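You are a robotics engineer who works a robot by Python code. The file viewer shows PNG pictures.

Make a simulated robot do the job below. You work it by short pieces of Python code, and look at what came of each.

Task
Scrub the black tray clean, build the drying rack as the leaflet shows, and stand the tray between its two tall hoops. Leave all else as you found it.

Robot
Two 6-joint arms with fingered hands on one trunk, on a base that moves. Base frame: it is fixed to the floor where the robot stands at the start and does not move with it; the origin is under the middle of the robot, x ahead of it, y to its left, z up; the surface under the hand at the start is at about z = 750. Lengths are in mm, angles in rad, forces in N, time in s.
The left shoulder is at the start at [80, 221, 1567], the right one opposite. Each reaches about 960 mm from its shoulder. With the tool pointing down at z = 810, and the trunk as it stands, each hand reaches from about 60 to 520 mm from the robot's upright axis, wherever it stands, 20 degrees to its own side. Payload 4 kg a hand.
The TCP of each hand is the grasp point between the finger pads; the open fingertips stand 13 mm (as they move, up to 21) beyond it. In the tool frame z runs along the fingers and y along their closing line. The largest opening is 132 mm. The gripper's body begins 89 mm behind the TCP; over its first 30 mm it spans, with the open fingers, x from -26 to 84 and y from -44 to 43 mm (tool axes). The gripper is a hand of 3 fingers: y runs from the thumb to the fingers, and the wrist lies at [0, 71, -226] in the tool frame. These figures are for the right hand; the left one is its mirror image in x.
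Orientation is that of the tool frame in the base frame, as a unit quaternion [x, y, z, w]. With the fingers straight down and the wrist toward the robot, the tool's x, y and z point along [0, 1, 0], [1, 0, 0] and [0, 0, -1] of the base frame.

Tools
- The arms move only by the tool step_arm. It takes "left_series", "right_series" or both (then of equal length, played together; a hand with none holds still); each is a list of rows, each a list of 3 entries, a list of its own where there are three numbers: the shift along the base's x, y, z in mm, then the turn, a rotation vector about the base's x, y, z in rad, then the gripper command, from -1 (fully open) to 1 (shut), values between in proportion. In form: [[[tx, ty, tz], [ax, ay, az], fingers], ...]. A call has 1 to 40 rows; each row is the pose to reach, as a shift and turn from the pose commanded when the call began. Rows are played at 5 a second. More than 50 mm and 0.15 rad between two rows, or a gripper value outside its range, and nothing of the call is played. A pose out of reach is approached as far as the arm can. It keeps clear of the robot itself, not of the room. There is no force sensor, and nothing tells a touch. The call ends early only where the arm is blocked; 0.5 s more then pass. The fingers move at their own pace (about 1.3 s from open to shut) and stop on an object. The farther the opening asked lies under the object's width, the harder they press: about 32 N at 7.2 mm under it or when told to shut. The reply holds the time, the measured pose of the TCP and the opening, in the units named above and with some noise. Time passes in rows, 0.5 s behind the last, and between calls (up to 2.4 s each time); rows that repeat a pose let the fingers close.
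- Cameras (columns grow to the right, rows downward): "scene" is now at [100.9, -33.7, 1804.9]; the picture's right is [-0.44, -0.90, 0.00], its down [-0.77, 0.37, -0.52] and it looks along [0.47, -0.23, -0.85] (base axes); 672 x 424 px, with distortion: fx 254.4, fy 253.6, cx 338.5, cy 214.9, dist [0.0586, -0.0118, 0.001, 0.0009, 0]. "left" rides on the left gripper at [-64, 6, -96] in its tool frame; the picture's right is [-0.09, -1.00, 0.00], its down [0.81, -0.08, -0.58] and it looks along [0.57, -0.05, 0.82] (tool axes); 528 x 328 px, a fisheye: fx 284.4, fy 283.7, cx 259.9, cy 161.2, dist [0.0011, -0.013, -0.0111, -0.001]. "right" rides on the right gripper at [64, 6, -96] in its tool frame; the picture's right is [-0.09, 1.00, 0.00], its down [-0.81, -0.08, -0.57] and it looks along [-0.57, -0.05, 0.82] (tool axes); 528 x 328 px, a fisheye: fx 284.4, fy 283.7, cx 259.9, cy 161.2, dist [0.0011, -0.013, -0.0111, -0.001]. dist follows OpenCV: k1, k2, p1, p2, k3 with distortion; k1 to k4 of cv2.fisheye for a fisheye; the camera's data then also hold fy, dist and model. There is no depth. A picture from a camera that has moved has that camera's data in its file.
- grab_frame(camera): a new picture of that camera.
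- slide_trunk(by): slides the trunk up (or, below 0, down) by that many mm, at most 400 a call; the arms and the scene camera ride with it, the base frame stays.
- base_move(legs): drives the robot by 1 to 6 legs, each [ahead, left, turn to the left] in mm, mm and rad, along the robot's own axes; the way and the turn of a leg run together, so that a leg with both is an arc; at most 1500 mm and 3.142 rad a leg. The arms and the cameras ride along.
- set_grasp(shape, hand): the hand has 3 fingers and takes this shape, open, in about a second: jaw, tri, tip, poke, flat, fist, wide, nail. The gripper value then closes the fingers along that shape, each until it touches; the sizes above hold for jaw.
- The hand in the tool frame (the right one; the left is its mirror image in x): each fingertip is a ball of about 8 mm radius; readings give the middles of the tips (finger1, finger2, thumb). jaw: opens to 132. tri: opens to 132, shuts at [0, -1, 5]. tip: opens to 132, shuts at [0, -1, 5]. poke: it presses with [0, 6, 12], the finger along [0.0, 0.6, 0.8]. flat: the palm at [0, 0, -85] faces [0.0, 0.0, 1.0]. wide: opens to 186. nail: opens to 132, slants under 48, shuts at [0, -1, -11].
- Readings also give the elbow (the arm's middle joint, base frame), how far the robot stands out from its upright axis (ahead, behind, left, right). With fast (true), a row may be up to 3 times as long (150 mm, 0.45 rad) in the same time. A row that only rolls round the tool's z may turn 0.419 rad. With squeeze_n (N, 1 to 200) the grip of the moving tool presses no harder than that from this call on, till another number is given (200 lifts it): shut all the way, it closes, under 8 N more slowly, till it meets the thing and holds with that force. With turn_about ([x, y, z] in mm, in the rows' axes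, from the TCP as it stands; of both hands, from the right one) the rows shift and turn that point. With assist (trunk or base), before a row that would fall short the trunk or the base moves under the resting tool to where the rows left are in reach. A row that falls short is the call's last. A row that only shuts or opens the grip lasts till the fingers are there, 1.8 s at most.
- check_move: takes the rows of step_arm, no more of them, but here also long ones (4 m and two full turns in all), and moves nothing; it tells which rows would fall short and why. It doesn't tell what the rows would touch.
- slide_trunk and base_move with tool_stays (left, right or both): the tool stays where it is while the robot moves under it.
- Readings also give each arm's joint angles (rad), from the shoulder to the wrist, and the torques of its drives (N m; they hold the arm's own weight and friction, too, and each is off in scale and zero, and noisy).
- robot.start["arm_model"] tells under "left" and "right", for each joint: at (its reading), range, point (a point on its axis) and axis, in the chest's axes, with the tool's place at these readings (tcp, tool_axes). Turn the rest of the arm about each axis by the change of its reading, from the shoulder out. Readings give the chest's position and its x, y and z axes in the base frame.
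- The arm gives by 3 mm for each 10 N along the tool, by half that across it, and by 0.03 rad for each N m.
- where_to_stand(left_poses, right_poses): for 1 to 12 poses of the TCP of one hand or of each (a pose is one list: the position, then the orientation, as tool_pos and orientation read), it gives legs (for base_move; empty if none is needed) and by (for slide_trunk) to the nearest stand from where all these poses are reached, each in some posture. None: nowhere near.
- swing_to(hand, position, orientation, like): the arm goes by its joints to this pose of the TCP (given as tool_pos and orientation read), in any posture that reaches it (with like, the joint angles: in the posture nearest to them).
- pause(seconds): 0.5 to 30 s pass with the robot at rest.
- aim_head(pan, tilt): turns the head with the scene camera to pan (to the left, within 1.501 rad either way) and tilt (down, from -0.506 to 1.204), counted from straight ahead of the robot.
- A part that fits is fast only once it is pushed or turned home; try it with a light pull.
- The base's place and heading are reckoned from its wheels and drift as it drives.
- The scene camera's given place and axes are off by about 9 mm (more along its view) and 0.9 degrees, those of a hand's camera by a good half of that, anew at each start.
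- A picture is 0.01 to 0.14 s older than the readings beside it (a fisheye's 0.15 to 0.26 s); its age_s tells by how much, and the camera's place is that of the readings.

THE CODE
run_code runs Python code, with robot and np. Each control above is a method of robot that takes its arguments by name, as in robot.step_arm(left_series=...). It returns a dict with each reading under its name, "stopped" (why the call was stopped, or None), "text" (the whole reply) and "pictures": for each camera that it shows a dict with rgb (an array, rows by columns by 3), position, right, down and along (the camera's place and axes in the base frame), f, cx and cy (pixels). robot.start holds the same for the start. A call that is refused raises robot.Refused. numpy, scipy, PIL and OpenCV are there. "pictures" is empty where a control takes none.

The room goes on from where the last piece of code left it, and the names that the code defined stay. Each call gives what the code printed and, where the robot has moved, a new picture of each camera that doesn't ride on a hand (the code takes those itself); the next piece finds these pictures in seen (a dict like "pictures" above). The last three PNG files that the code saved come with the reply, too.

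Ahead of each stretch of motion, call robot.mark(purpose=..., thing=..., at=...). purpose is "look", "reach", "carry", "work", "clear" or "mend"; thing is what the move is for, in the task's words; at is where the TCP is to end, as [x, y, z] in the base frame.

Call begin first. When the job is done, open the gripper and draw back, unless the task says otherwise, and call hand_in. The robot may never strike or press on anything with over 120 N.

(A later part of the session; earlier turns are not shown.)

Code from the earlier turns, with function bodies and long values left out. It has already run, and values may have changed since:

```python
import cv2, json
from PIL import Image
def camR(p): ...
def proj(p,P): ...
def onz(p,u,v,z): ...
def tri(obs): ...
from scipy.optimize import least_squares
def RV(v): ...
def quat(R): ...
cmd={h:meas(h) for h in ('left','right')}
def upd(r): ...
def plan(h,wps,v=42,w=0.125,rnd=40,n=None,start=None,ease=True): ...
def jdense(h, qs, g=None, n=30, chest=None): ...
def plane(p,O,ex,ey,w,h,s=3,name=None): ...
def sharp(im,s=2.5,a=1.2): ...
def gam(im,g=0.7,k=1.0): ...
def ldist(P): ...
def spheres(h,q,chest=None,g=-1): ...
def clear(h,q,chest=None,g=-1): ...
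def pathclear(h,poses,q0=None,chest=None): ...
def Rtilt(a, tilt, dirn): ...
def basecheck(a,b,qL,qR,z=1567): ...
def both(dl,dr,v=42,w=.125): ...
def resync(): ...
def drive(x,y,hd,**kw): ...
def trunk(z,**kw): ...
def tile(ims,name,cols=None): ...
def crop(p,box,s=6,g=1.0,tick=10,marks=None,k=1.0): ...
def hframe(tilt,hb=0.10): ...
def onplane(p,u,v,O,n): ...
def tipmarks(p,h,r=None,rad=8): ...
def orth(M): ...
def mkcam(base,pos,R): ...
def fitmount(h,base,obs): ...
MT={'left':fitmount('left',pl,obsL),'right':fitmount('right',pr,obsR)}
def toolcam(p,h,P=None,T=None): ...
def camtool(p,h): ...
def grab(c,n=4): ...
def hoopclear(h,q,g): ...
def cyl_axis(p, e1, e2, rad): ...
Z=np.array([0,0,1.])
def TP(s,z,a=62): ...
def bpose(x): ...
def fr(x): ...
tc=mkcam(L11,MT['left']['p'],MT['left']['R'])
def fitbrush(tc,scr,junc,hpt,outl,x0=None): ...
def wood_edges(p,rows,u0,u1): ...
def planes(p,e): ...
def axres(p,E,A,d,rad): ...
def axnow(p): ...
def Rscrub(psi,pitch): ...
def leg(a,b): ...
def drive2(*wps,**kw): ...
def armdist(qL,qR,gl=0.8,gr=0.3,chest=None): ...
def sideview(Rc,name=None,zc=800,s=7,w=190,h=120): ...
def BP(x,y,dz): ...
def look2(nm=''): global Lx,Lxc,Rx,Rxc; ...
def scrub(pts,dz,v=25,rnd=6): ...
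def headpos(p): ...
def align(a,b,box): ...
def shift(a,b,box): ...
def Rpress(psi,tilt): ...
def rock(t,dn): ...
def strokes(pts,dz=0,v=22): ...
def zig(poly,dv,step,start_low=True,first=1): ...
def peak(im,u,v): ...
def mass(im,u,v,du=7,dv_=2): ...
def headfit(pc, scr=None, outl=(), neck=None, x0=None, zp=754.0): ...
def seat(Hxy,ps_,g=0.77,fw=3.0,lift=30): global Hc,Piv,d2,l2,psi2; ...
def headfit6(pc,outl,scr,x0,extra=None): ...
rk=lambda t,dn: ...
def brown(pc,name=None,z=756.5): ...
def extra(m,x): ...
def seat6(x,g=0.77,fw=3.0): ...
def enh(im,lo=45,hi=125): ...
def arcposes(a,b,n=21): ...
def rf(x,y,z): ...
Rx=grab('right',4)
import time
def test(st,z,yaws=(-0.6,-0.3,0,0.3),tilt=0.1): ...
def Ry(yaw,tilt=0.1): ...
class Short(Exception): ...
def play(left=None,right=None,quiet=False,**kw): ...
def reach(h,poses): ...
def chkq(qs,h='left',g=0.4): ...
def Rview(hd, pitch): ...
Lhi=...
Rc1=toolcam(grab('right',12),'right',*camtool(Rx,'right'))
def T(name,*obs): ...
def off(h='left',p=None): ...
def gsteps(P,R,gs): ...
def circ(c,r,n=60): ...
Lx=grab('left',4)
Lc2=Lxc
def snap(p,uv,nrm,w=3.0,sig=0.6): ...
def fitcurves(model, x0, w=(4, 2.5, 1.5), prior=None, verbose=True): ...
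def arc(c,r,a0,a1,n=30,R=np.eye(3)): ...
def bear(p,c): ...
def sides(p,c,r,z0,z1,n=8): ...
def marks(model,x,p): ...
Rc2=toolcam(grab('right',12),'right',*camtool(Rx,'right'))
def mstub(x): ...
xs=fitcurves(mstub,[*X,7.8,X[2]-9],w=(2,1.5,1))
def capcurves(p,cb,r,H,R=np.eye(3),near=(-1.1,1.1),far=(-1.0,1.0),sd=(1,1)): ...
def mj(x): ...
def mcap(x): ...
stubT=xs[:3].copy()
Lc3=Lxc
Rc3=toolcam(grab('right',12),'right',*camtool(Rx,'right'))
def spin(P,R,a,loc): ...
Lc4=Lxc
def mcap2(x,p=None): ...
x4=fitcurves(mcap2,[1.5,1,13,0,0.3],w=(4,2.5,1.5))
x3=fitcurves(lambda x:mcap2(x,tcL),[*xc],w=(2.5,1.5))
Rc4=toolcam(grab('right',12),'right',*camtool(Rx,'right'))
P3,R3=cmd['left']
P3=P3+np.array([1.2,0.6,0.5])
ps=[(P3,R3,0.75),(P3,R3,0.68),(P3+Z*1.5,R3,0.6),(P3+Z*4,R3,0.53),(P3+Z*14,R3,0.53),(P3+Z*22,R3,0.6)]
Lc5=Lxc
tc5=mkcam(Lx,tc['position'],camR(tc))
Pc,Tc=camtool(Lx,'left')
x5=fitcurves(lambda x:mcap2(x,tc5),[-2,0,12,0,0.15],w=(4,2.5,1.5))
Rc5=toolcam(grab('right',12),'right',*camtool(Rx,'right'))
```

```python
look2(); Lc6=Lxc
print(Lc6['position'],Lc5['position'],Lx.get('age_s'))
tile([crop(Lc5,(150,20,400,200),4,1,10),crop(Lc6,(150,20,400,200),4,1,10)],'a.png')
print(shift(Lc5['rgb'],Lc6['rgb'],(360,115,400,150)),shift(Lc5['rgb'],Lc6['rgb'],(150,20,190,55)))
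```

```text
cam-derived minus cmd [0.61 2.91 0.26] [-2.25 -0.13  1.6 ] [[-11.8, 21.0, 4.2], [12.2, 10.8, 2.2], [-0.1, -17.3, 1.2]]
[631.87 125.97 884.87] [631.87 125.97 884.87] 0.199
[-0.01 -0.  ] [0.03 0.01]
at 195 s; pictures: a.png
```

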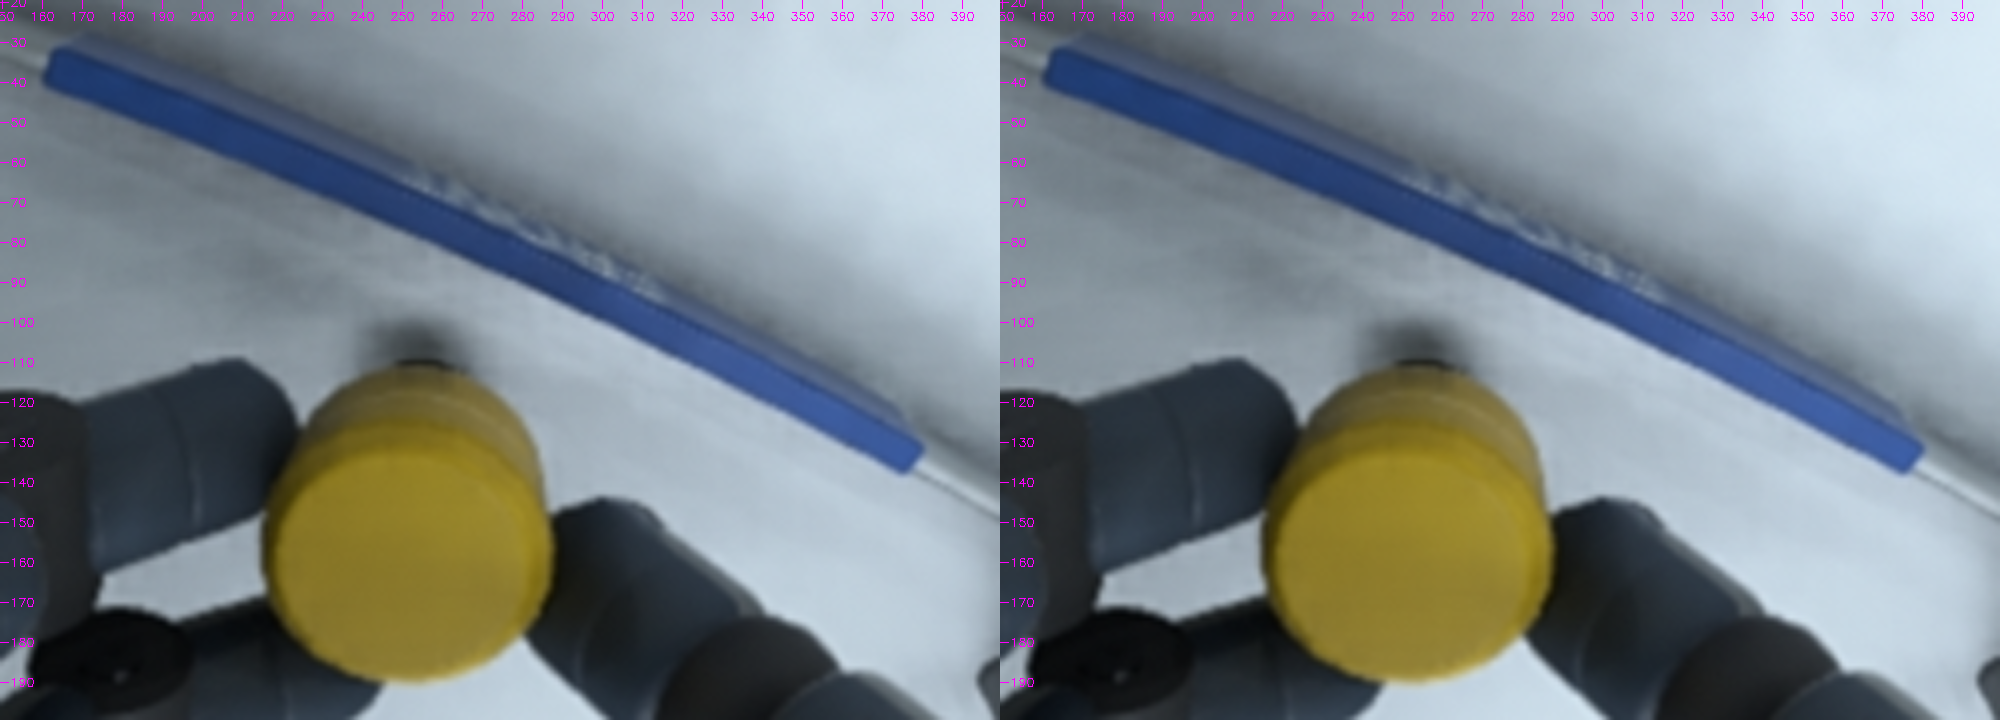

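```python
upd(robot.pause(seconds=0.5)); look2(); Lc6=Lxc; Pc,Tc=camtool(Lx,'left')
print(Lc6['position'],Lc5['position'])
print(shift(Lc5['rgb'],Lc6['rgb'],(360,115,400,150)),shift(Lc5['rgb'],Lc6['rgb'],(150,20,190,55)))
tc6=mkcam(Lx,tc['position'],camR(tc))
x6=fitcurves(lambda x:mcap2(x,tc6),x5,w=(4,2.5,1.5))
tile([crop(Lc6,(150,15,190,55),12,1,10),crop(Lc6,(360,110,400,150),12,1,10),crop(Lc6,(230,90,280,130),12,1,10),crop(Lc6,(190,90,320,200),4,1,10,marks=marks(lambda x:mcap2(x,tc6),x6,tc6))],'b.png',2)
```

```text
cam-derived minus cmd [0.41 3.02 0.16] [-2.35 -0.03  1.7 ] [[-11.8, 21.0, 4.2], [12.2, 10.8, 2.2], [0.9, -15.3, 1.0]]
[631.67 126.07 884.77] [631.87 125.97 884.87]
[-0.24  0.02] [0.14 0.26]
fit [-4.361, 1.633, 10.257, 0.019, 0.097] rms 0.41
at 195 s; pictures: scene, a.png, b.png
```

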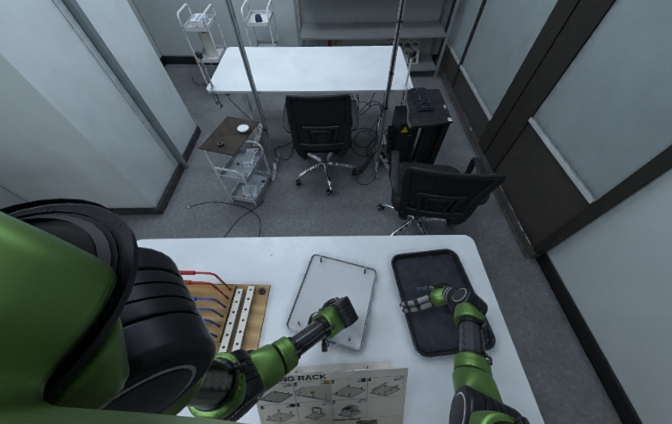

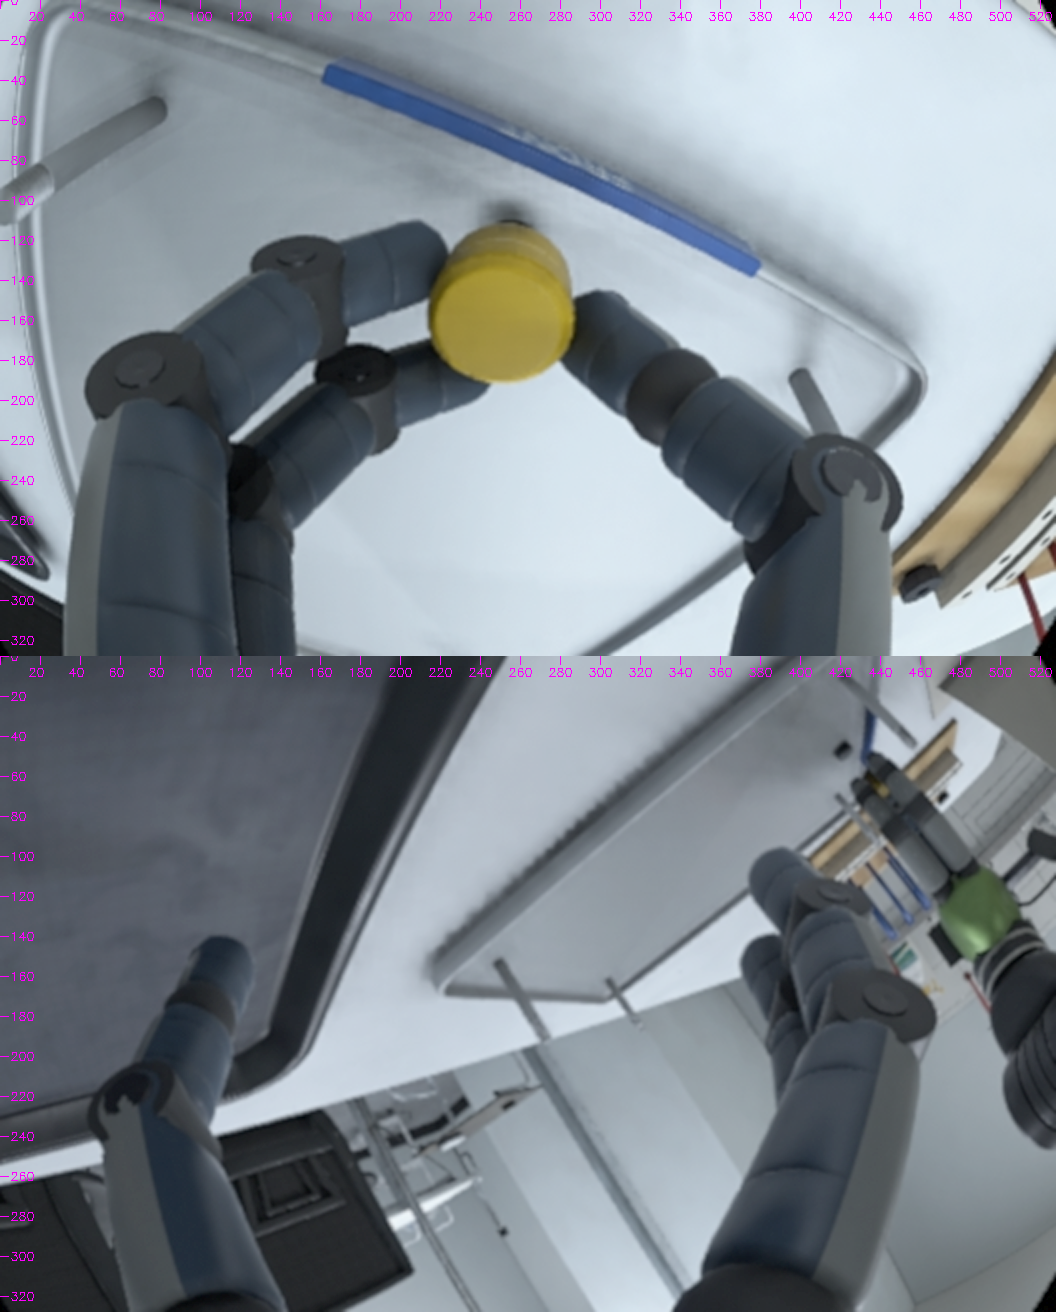

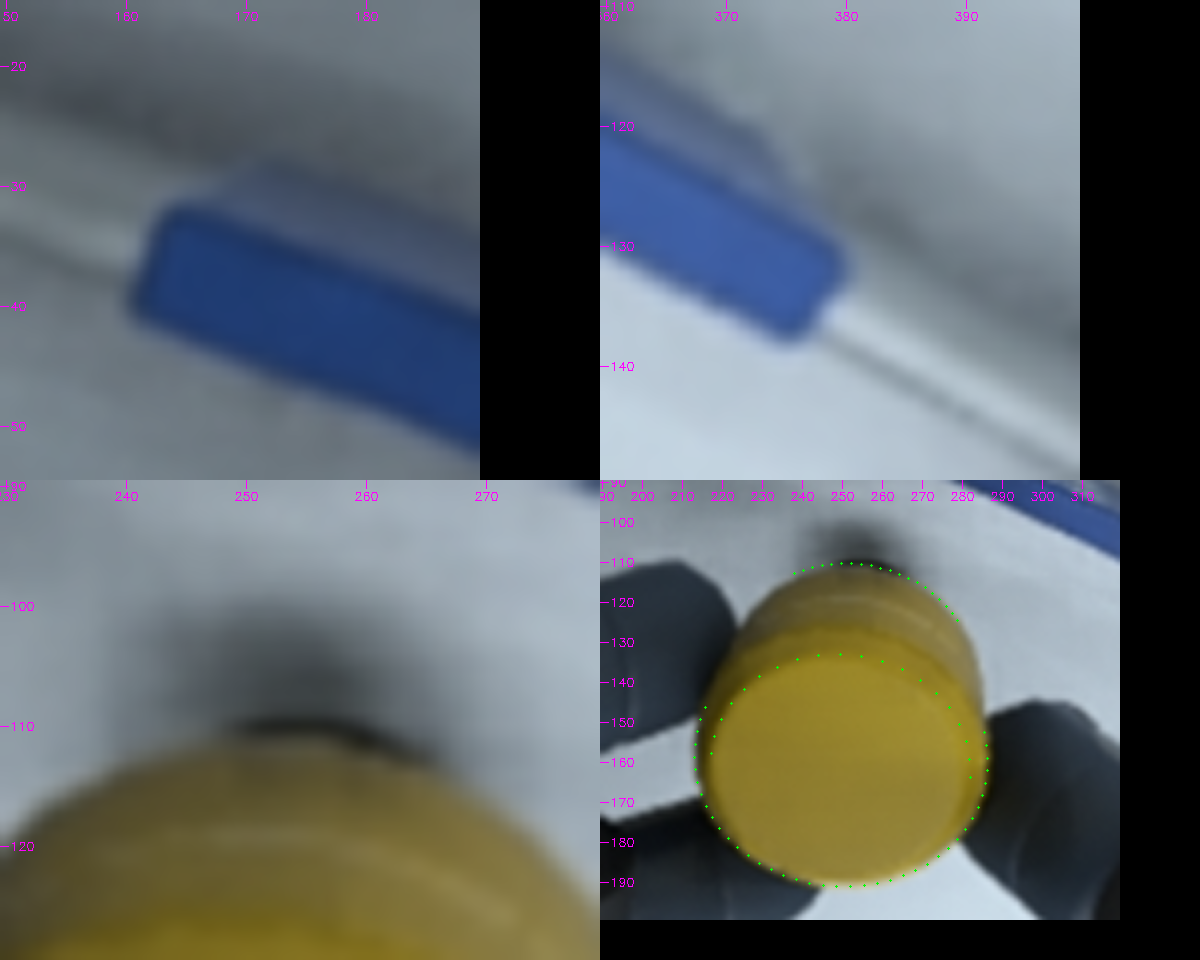

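```python
tile([crop(Lc2,(340,155,390,205),8,1,10),crop(Lc2,(165,285,215,328),8,1,10),crop(Lc2,(10,210,60,275),8,1,10),crop(Lc2,(55,0,145,30),6,1,10),crop(Lc3,(0,0,100,65),5,1,10),crop(Lc3,(0,250,50,310),8,1,10),crop(Lc4,(0,50,75,125),6,1,10),crop(Lc2,(200,0,250,30),8,1,10)],'a.png',4)
```

```text
at 195 s; pictures: none, as the robot has not moved
```

```python
tile([crop(Lc2,(340,155,390,205),8,1,10),crop(Lc2,(165,285,215,328),8,1,10),crop(Lc2,(10,210,60,275),8,1,10),crop(Lc2,(55,0,145,30),6,1,10),crop(Lc3,(0,0,100,65),5,1,10),crop(Lc3,(0,250,50,310),8,1,10),crop(Lc4,(0,50,75,125),6,1,10),crop(Lc2,(200,0,250,30),8,1,10)],'a.png',3)
```

```text
at 195 s; pictures: a.png
```

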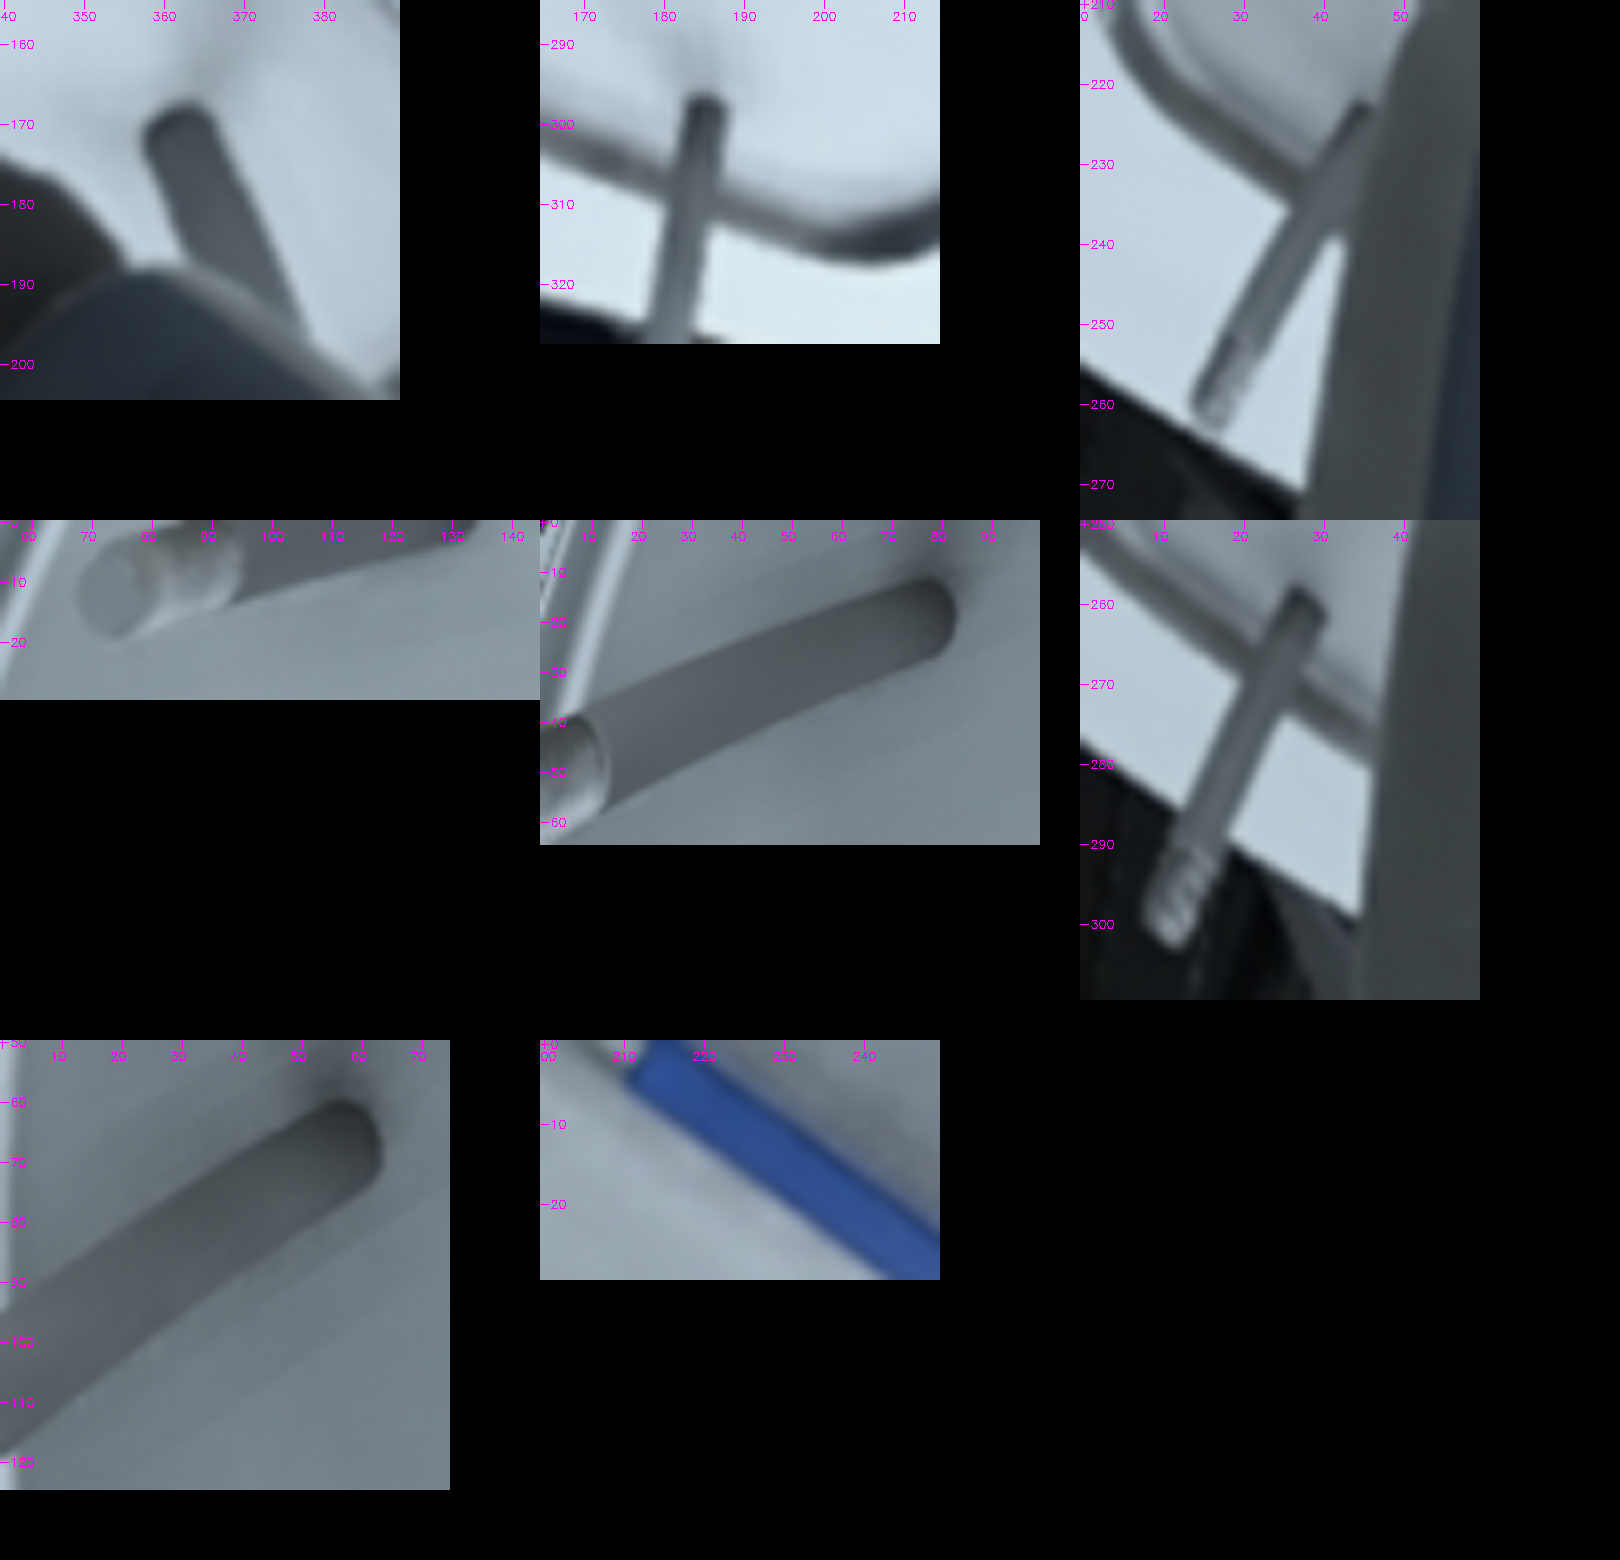

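```python
def corr(p,c):
    q=dict(p); A=RV(c[3:6]); q['position']=p['position']+c[:3]
    for k in ('right','down','along'): q[k]=A@p[k]
    return q
PN=['cx','cy','psi','z0','w','L','h','s','hs','b','Lb','zb','tb','rp','rs']
pan=dict(cx=697,cy=137,psi=-0.19,z0=754.5,w=101,L=275,h=58,s=0,hs=9,b=-27,Lb=55,zb=12,tb=3,rp=4,rs=8)
def panpt(P,f,l,z): c,s=np.cos(P['psi']),np.sin(P['psi']); return np.array([P['cx']+f*c-l*s,P['cy']+f*s+l*c,P['z0']+z])
def post(P,k,z=0): return panpt(P,P['L'] if k[0]=='B' else 0,P['w'] if k[1]=='L' else -P['w'],z)
def feat(P,k):
    if k=='st': return panpt(P,P['s'],0,P['hs'])
    if k[0]=='m': return panpt(P,P['b']+(P['tb'] if k[2]=='i' else -P['tb']),P['Lb']*(1 if k[1]=='l' else -1),P['zb'])
    return post(P,k[:2],P['h'] if k[2]=='t' else 0)
OBS={'Lc2':(Lc2,{'FLb':(362.3,171.3),'BLb':(185,298.2),'BRb':(44.7,223.8),'BRt':(26,261.5),'FRt':(74.3,12),'st':(260.7,93.5),'mli':(352.7,122),'mlo':(357.5,116),'mri':(209.6,4.6)}),
'Lc3':(Lc3,{'FRb':(77,19.2),'BRb':(27.5,260.5),'BRt':(11,300.7),'mli':(371,178.3),'mlo':(377.7,171.7),'mri':(175,27),'mro':(182,17.3)}),
'Lc4':(Lc4,{'FRb':(57.7,66.7),'mli':(391.5,166),'mlo':(396.8,158.5),'mri':(146,54),'mro':(150.5,44)}),
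'Lc6':(Lc6,{'FRb':(77.2,54.2),'FLb':(399.3,187.5),'mli':(375.5,138.7),'mlo':(380.8,131.3),'mri':(159.8,40.5),'mro':(163.3,31.3)}),
'Lhi':(Lhi,{'BRb':(36,157.5),'BRt':(20,179.5)}),
'Rc1':(Rc1,{'FLb':(418,68.5),'FRb':(420.3,8.3),'BLb':(302.6,160.5),'BRb':(247.7,151),'FRt':(455.7,43),'BLt':(317.7,183),'BRt':(271.6,189.7),'st':(422,48)})}
KS=list(OBS); FN=PN[:13]
def fb(x):
    P=dict(pan); P.update(zip(FN,x[:13])); r=[]
    for i,k in enumerate(KS):
        c=x[13+6*i:19+6*i]; p=corr(OBS[k][0],c); r+=list(c[:3]/2.0)+list(c[3:]/0.005)
        for n,uv in OBS[k][1].items(): r+=list((proj(p,feat(P,n))[0]-uv)/0.4)
    return r
s=least_squares(fb,np.r_[[pan[k] for k in FN],np.zeros(6*len(KS))],x_scale='jac'); pan.update(zip(FN,s.x[:13]))
print({k:round(v,3) for k,v in pan.items()},np.sqrt(np.mean(s.fun**2)))
CC={k:s.x[13+6*i:19+6*i] for i,k in enumerate(KS)}
for k in KS:
    p=corr(OBS[k][0],CC[k]); print(k,CC[k][:3],np.round(CC[k][3:],4),{n:np.round(proj(p,feat(pan,n))[0]-uv,1).tolist() for n,uv in OBS[k][1].items()})
p6=corr(Lc6,CC['Lc6']); print(proj(p6,arc(panpt(pan,pan['s'],0,0),7.9,bear(p6,stubT)-.1,bear(p6,stubT)+.1,3)))
```

```text
{'cx': np.float64(696.04), 'cy': np.float64(138.235), 'psi': np.float64(-0.193), 'z0': np.float64(758.296), 'w': np.float64(99.971), 'L': np.float64(274.781), 'h': np.float64(56.834), 's': np.float64(0.25), 'hs': np.float64(6.672), 'b': np.float64(-26.417), 'Lb': np.float64(54.667), 'zb': np.float64(10.34), 'tb': np.float64(2.208), 'rp': 4, 'rs': 8} 1.0569214706948855
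Lc2 [ 1.03  1.97 -0.66] [ 0.   -0.01  0.  ] {'FLb': [-0.4, -0.2], 'BLb': [0.5, -0.8], 'BRb': [0.9, 1.0], 'BRt': [-0.4, 0.2], 'FRt': [0.1, -1.0], 'st': [-0.1, 0.1], 'mli': [-0.2, -0.2], 'mlo': [0.1, 1.2], 'mri': [-0.2, 0.2]}
Lc3 [ 0.13 -0.12  1.18] [-0. -0. -0.] {'FRb': [-0.4, -0.2], 'BRb': [0.5, 0.4], 'BRt': [-0.7, -0.3], 'mli': [-0.0, -0.6], 'mlo': [0.0, 0.4], 'mri': [0.3, 0.1], 'mro': [-0.1, 0.2]}
Lc4 [-1.39  0.19  0.33] [-0.01 -0.    0.01] {'FRb': [-0.1, 0.5], 'mli': [-0.4, -0.1], 'mlo': [0.3, 0.1], 'mri': [0.5, 0.4], 'mro': [-0.4, -0.8]}
Lc6 [ 0.39 -0.99 -1.22] [-0.01  0.   -0.  ] {'FRb': [-0.0, 0.2], 'FLb': [-0.5, 0.0], 'mli': [0.3, -0.3], 'mlo': [0.1, 0.2], 'mri': [0.1, 0.1], 'mro': [-0.1, -0.2]}
Lhi [ 0.39 -0.64  0.74] [-0. -0. -0.] {'BRb': [-0.2, 0.2], 'BRt': [0.2, -0.1]}
Rc1 [-0.56 -0.41 -0.36] [ 0.01 -0.01 -0.  ] {'FLb': [-0.7, -0.3], 'FRb': [0.4, 0.6], 'BLb': [-0.4, -0.8], 'BRb': [-0.1, -0.1], 'FRt': [-0.2, -0.2], 'BLt': [1.2, 1.7], 'BRt': [-0.4, -0.5], 'st': [0.2, -0.3]}
[[257.36 109.47]
 [255.73 109.28]
 [254.09 109.24]]
at 195 s; pictures: none, as the robot has not moved
```

```python
def toolof(p,h='left'):
    T=orth(camR(p).T@MT[h]['R']); return p['position']-T@MT[h]['p'],T
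st=feat(pan,'st'); print(st)
for k,xx in (('Lc3',x3),('Lc4',x4),('Lc6',x6)):
    P_,T_2=toolof(corr(OBS[k][0],CC[k])); print(k,P_,'stub in tool',T_2.T@(st-P_),'cap',xx[:3],'cap-stub world',P_+T_2@xx[:3]-st,'up',T_2@RV([xx[3],xx[4],0])@np.array([0,0,-1.]))
print(cmd['left'][0])
```

```text
[696.29 138.19 764.97]
Lc3 [694.17 138.8  781.18] stub in tool [ 1.61  1.3  16.23] cap [-0.83  2.29 15.21] cap-stub world [-1.88 -1.86  1.02] up [ 0.02 -0.03  1.  ]
Lc4 [694.66 137.14 772.99] stub in tool [ 1.75 -0.79  8.03] cap [-1.03  1.13 11.49] cap-stub world [-2.39 -2.37 -3.47] up [-0.22 -0.09  0.97]
Lc6 [695.83 138.61 792.99] stub in tool [ 0.34  0.43 28.03] cap [-4.36  1.63 10.26] cap-stub world [-4.49 -1.9  17.76] up [-0.09 -0.03  1.  ]
[695.01 137.24 794.14]
at 195 s; pictures: none, as the robot has not moved
```

```python
def handmask(p,h='left',extra=()):
    # boolean picture of what the hand's own fingers (and a held part) hide
    m=np.zeros(p['rgb'].shape[:2],np.uint8); c=toolcam(p,h,np.zeros(3),np.eye(3)); caps=list(extra)
    for t in p['r'][h+'_fingertips']:
        t=np.array(t); s=np.sign(t[1]); y=abs(t[1]); yh=y+19-0.15*max(y-15,0); ym=max(y*0.62+32,40)
        ch=[(t,9.5),(np.array([t[0],s*yh,-16.]),13),(np.array([t[0],s*ym,-45.]),17),(np.array([t[0],s*36,-100.]),19)]
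        caps+=[(a[0],b[0],a[1],b[1]) for a,b in zip(ch[:-1],ch[1:])]
    for a,b,ra,rb in caps:
        for t in np.linspace(0,1,14):
            X=np.array(a)+(np.array(b)-np.array(a))*t; uv=proj(c,X)[0]
            if abs(uv[0])<3000 and abs(uv[1])<3000: cv2.circle(m,(int(uv[0]),int(uv[1])),int(284*np.arcsin(min((ra+(rb-ra)*t)/np.linalg.norm(X-c['position']),1))+2),1,-1)
    return m>0
def line(a,b,n=10): return np.linspace(a,b,n)
def pancurves(P,p,posts=('FL','FR','BL','BR'),stub=True,mark=True,zlo=0,top=True):
    out=[]
    for k in posts:
        c=post(P,k); b=bear(p,c); zl=zlo[k] if isinstance(zlo,dict) else zlo
        out+=sides(p,c,P['rp'],c[2]+zl+3,c[2]+P['h']-15,12)
        if zl==0: out.append(arc(c,P['rp'],b-1.1,b+1.1,7))
        if top: out.append(arc(c+Z*P['h'],P['rp']-0.3,b+np.pi-1.1,b+np.pi+1.1,6))
    if stub:
        c=panpt(P,P['s'],0,0); b=bear(p,c); out+=[arc(c,P['rs'],b-1.2,b+1.2,12),arc(c+Z*P['hs'],P['rs'],b+np.pi-1.5,b+np.pi+1.5,14)]
    if mark:
        b,t,L,z=P['b'],P['tb'],P['Lb'],P['zb']
        out+=[line(panpt(P,b+t,-L+3,z),panpt(P,b+t,L-3,z),24)]+[line(panpt(P,b-t*.45,s*L,z),panpt(P,b+t*.45,s*L,z),4) for s in (1,-1)]
    return out
def fitmulti(pics,curves,g0,sig,w=(3,2,1.5),gprior=None,verbose=True,c0=None):
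    # pics: list of (picture, mask); curves(g,i,p) -> list of polylines; fits g and a pose correction per picture
    ng=len(g0); x=np.r_[g0,np.zeros(6*len(pics)) if c0 is None else np.ravel(c0)]
    def allc(x):
        o=[]
        for i,(p,m) in enumerate(pics):
            q=corr(p,x[ng+6*i:ng+6*i+6]); o.append((q,curves(x[:ng],i,q)))
        return o
    for ww in w:
        obs=[]
        for (q,Cs),(p,m) in zip(allc(x),pics):
            UV=[];N=[]
            for C in Cs:
                uv=proj(q,C); t=np.gradient(uv,axis=0); t/=np.linalg.norm(t,axis=1)[:,None]+1e-9; UV.append(uv); N.append(np.c_[t[:,1],-t[:,0]])
            uv=np.vstack(UV); n=np.vstack(N); H,W=p['rgb'].shape[:2]
            ok=(uv[:,0]>2)&(uv[:,0]<W-3)&(uv[:,1]>1)&(uv[:,1]<H-2); ok[ok]=~m[uv[ok,1].astype(int),uv[ok,0].astype(int)]
            e,g=snap(p,uv[ok],n[ok],ww*(0.6 if p.get('cam')=='right' else 1)); obs.append((ok,e,n[ok],np.clip((g-1)/5,0,1)))
        def f(x):
            r=[((proj(q,np.vstack(Cs)[ok])-e)*n).sum(1)*g/0.5 for (q,Cs),(ok,e,n,g) in zip(allc(x),obs)]
            r.append((x[ng:].reshape(-1,6)/np.array([sig[0]]*3+[sig[1]]*3)).ravel()*1.5)
            if gprior: r.append(np.array(gprior(x[:ng]),float))
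            return np.concatenate(r)
        s=least_squares(f,x,loss='soft_l1',f_scale=1.0,x_scale='jac',max_nfev=25); x=s.x
    if verbose: print('rms',round(float(np.sqrt(np.mean(s.fun**2))),2),'n',[int((o[3]>.3).sum()) for o in obs])
    return x[:ng],x[ng:].reshape(-1,6),[(q,proj(q,np.vstack(Cs)[o[0]])) for (q,Cs),o in zip(allc(x),obs)]
capm=lambda xx:[(xx[:3]-np.array([0,0,3]),xx[:3]-np.array([0,0,17]),14.5,15)]
pics=[(corr(Lc2,CC['Lc2']),handmask(Lc2,extra=capm(x3))),(corr(Lc3,CC['Lc3']),handmask(Lc3,extra=capm(x3))),(corr(Lc4,CC['Lc4']),handmask(Lc4,extra=capm(x4))),(corr(Lc6,CC['Lc6']),handmask(Lc6,extra=capm(x6))),(corr(Rc1,CC['Rc1']),np.zeros((328,528),bool))]
def cv_(g,i,q): return pancurves(dict(zip(PN,g)),q,mark=i<4,stub=i in (0,4))
g0=np.array([pan[k] for k in PN]); g0[3]-=1.2; g0[6]+=1.2; g0[8]+=1.2; g0[11]+=1.2
t0=time.time(); g,cs,vis=fitmulti(pics,cv_,g0,(1.5,0.005),w=(2.5,1.5)); print(time.time()-t0)
pan2=dict(zip(PN,g)); print({k:round(float(v),2) for k,v in pan2.items()}); print(cs)
tile([crop(q,(0,0,528,328),1.8,1,0,marks=uv) for q,uv in vis],'a.png',2)
```

```text
rms 0.36 n [102, 57, 57, 79, 173]
7.753981828689575
{'cx': 696.23, 'cy': 138.07, 'psi': -0.19, 'z0': 758.41, 'w': 99.88, 'L': 274.71, 'h': 57.27, 's': -0.04, 'hs': 6.31, 'b': -38.76, 'Lb': 54.89, 'zb': 9.84, 'tb': 14.7, 'rp': 3.93, 'rs': 7.78}
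[[ 0.26 -0.05  0.31 -0.    0.   -0.  ]
 [-0.06 -0.08 -0.22  0.   -0.    0.  ]
 [ 0.01  0.2  -0.28 -0.   -0.    0.  ]
 [-0.12 -0.1  -0.15 -0.   -0.   -0.  ]
 [-0.09  0.03  0.35  0.    0.   -0.  ]]
at 195 s; pictures: a.png
```

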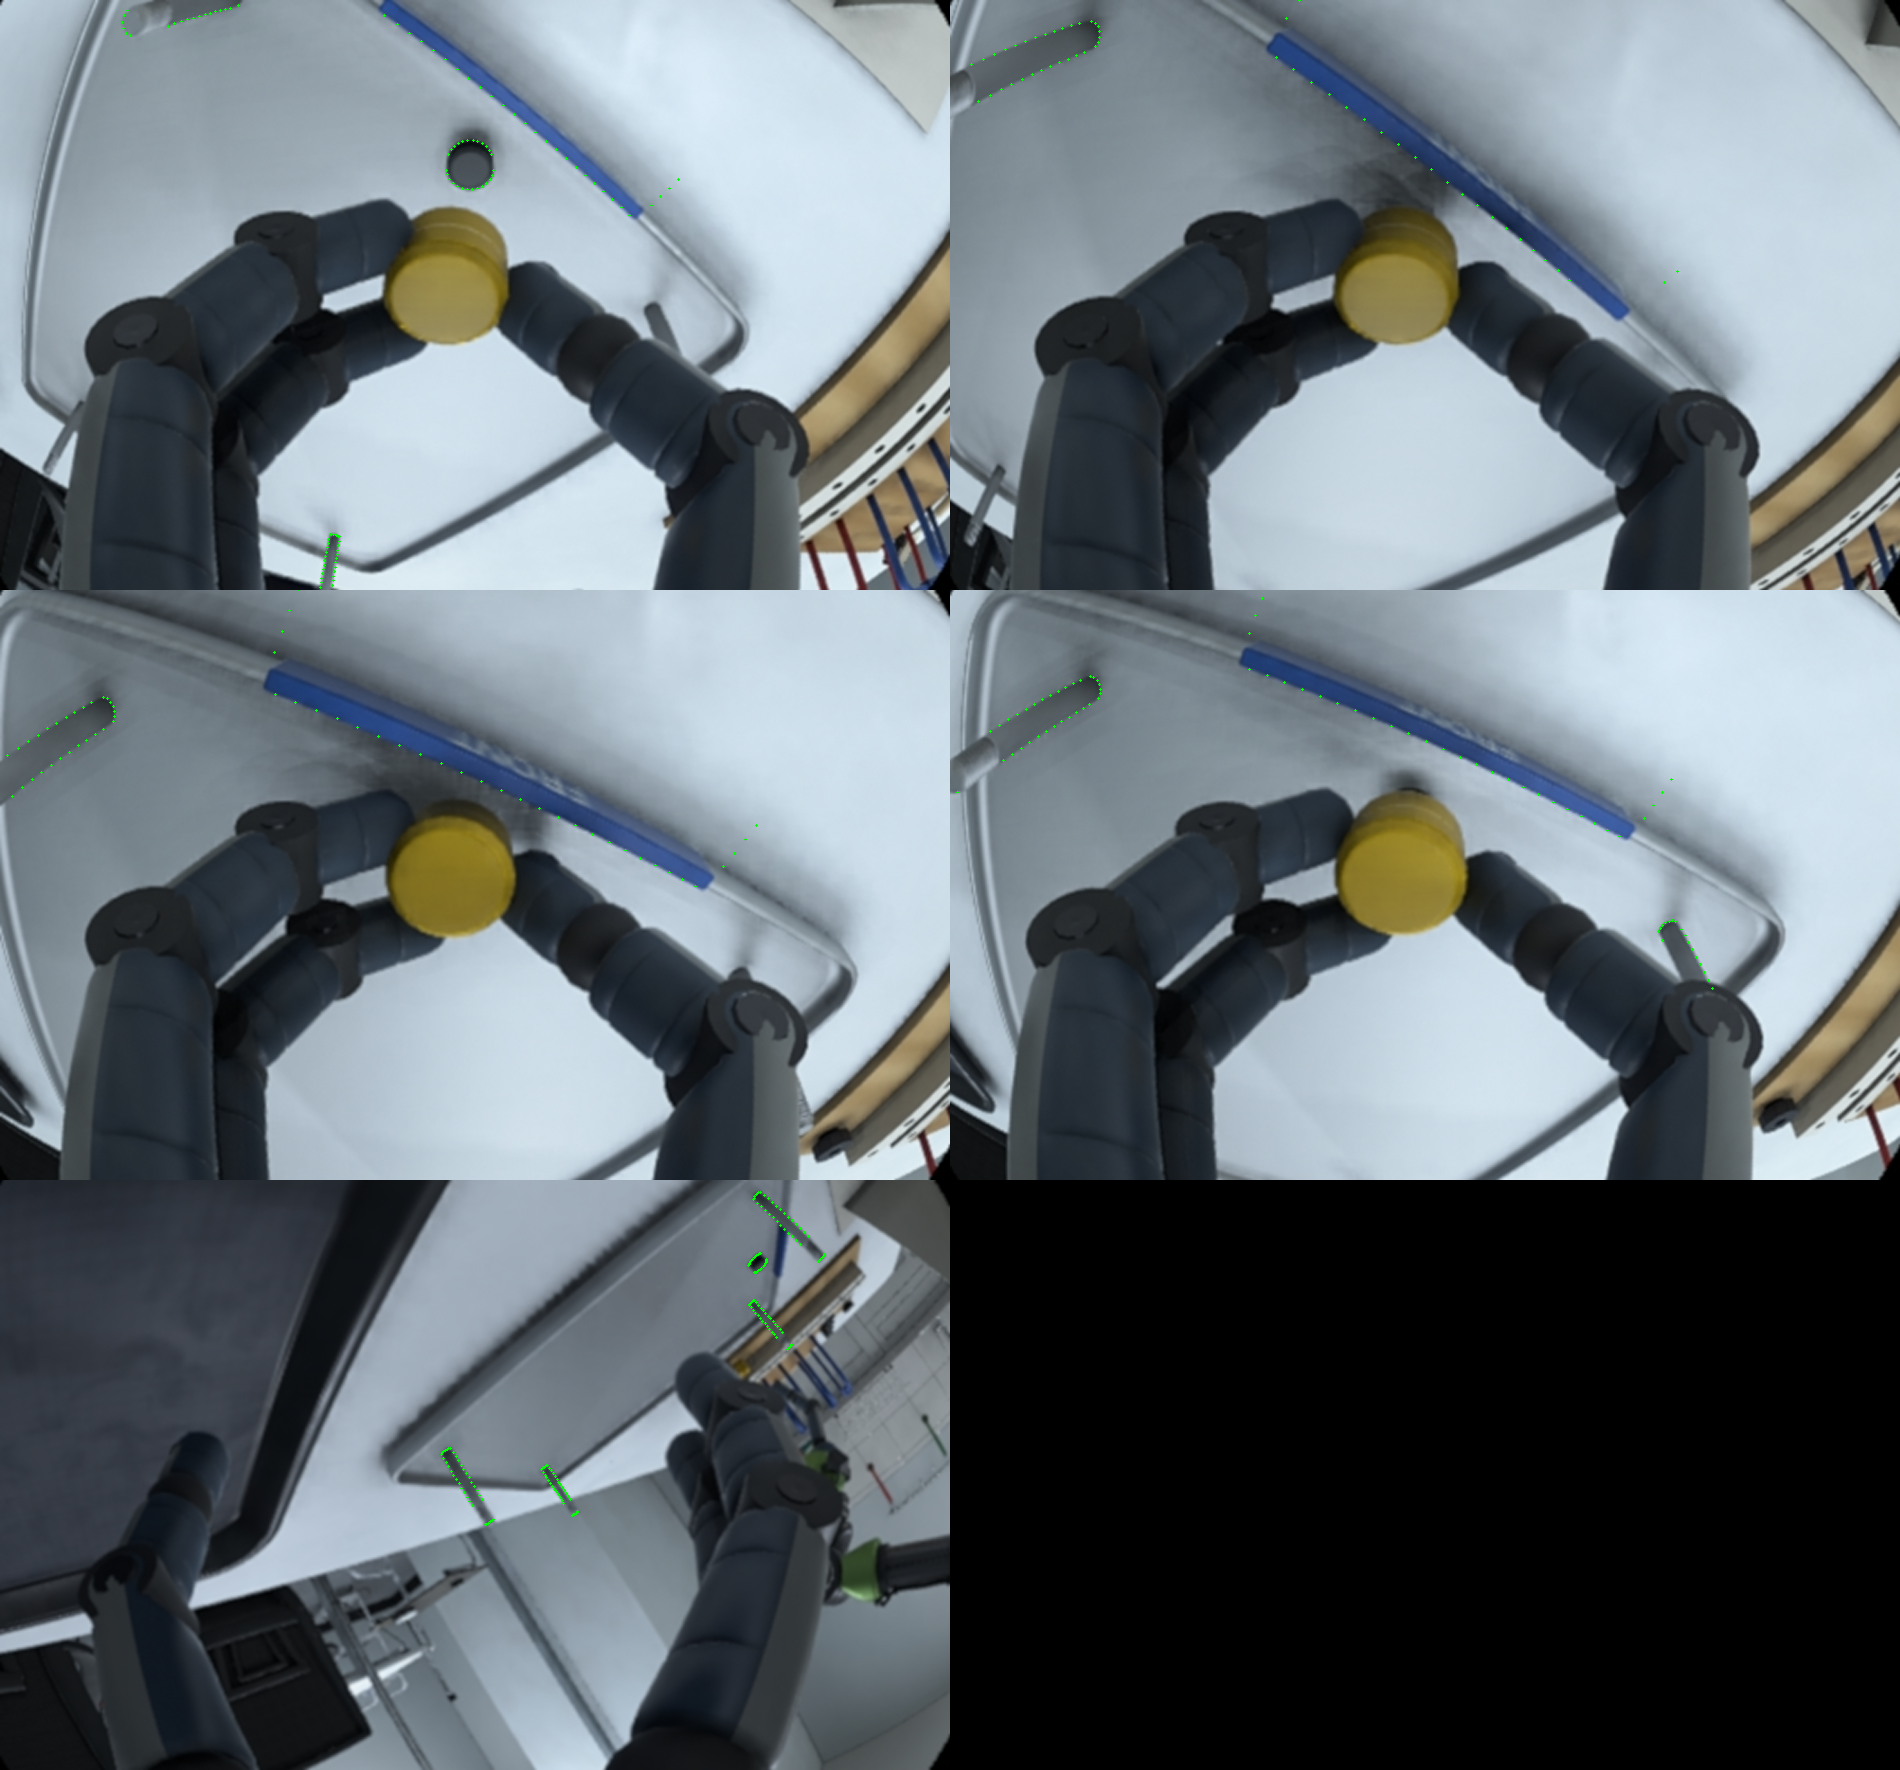

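```python
pan=dict(pan2); pan['b']=pan2['b']+pan2['tb']-2.3; pan['tb']=2.3; RcT=vis[4][0]; p6=vis[3][0]
def locate(p,extra=(),w=(5,2.5,1.5),name=None,cur=None,**kw):
    m=handmask(p,extra=extra)
    g,c,v=fitmulti([(p,m)],lambda g,i,q:(cur(q) if cur else pancurves(pan,q,**kw)),[],(1.8,0.005),w=w); print('pose correction',c[0][:3],np.round(c[0][3:],4))
    if name: Image.fromarray(crop(p,(0,0,528,328),3,1,20,marks=v[0][1])).save(name)
    return v[0][0]
def rotto(a,b):
    a=a/np.linalg.norm(a); b=b/np.linalg.norm(b); v=np.cross(a,b); n=np.linalg.norm(v)
    return RV(v/n*np.arcsin(n)) if n>1e-9 else np.eye(3)
def aim(q,loc,target,uploc=None,h='left'):
    # command that brings the tool-frame point loc to target (and the tool-frame direction uploc upright), from the true pose in picture q
    P_,T_t=toolof(q,h); A=np.eye(3) if uploc is None else rotto(T_t@uploc,Z)
    Pn=target-A@T_t@loc; return cmd[h][0]+(Pn-P_),A@cmd[h][1]
st=feat(pan,'st'); up6=RV([x6[3],x6[4],0])@np.array([0,0,-1.])
P1,R1=aim(p6,x6[:3],st+Z*4.5,up6); print(P1-cmd['left'][0])
ps=plan('left',[(P1+Z*7,R1),(P1,R1)],v=6,rnd=3,w=0.06); pathclear('left',ps)
robot.mark(purpose='mend',thing='yellow cap onto the drain stub',at=P1.round().tolist())
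play(left=ps); look2()
tc7=mkcam(Lx,tc['position'],camR(tc)); x7=fitcurves(lambda x:mcap2(x,tc7),x6,w=(3,2,1.5))
q=locate(Lxc,capm(x7),name='b.png',stub=False); P_,T_t=toolof(q); print('cap-stub',P_+T_t@x7[:3]-st,T_t@RV([x7[3],x7[4],0])@np.array([0,0,-1.]))
```

```text
[  5.38   2.33 -13.92]
left rows 4 worst err 0.0 max jump 0.07 end [-0.43 -0.12  0.    1.19 -0.37 -1.67 -0.67] min [-0.5  -0.17  0.    1.19 -0.38 -1.7  -0.68] max [-0.43 -0.12  0.    1.28 -0.37 -1.67 -0.6 ]
  clear {'leaf': 49, 'red': 347, 'blue': 338}
left t 196.5 pos [698.  141.5 778.4] err [-2.38  1.93 -1.82] rot [0.003, -0.006, 0.0] gap 26.1 q [-0.43 -0.13  0.    1.2  -0.37 -1.66 -0.67] tq [-0.55  3.87  0.52  3.74 -0.31 -0.31 -0.04]
cam-derived minus cmd [ 0.32  1.44 -1.27] [-2.44 -0.14  1.7 ] [[-11.9, 20.0, 3.8], [12.2, 10.8, 2.2], [0.9, -15.3, 1.0]]
fit [-3.664, 0.944, 11.151, 0.05, 0.089] rms 0.3
rms 0.77 n [85]
pose correction [ 0.23 -0.29  0.88] [-0. -0. -0.]
cap-stub [0.3  0.3  4.34] [ 0.01 -0.03  1.  ]
at 197 s; pictures: scene, a.png, b.png
```

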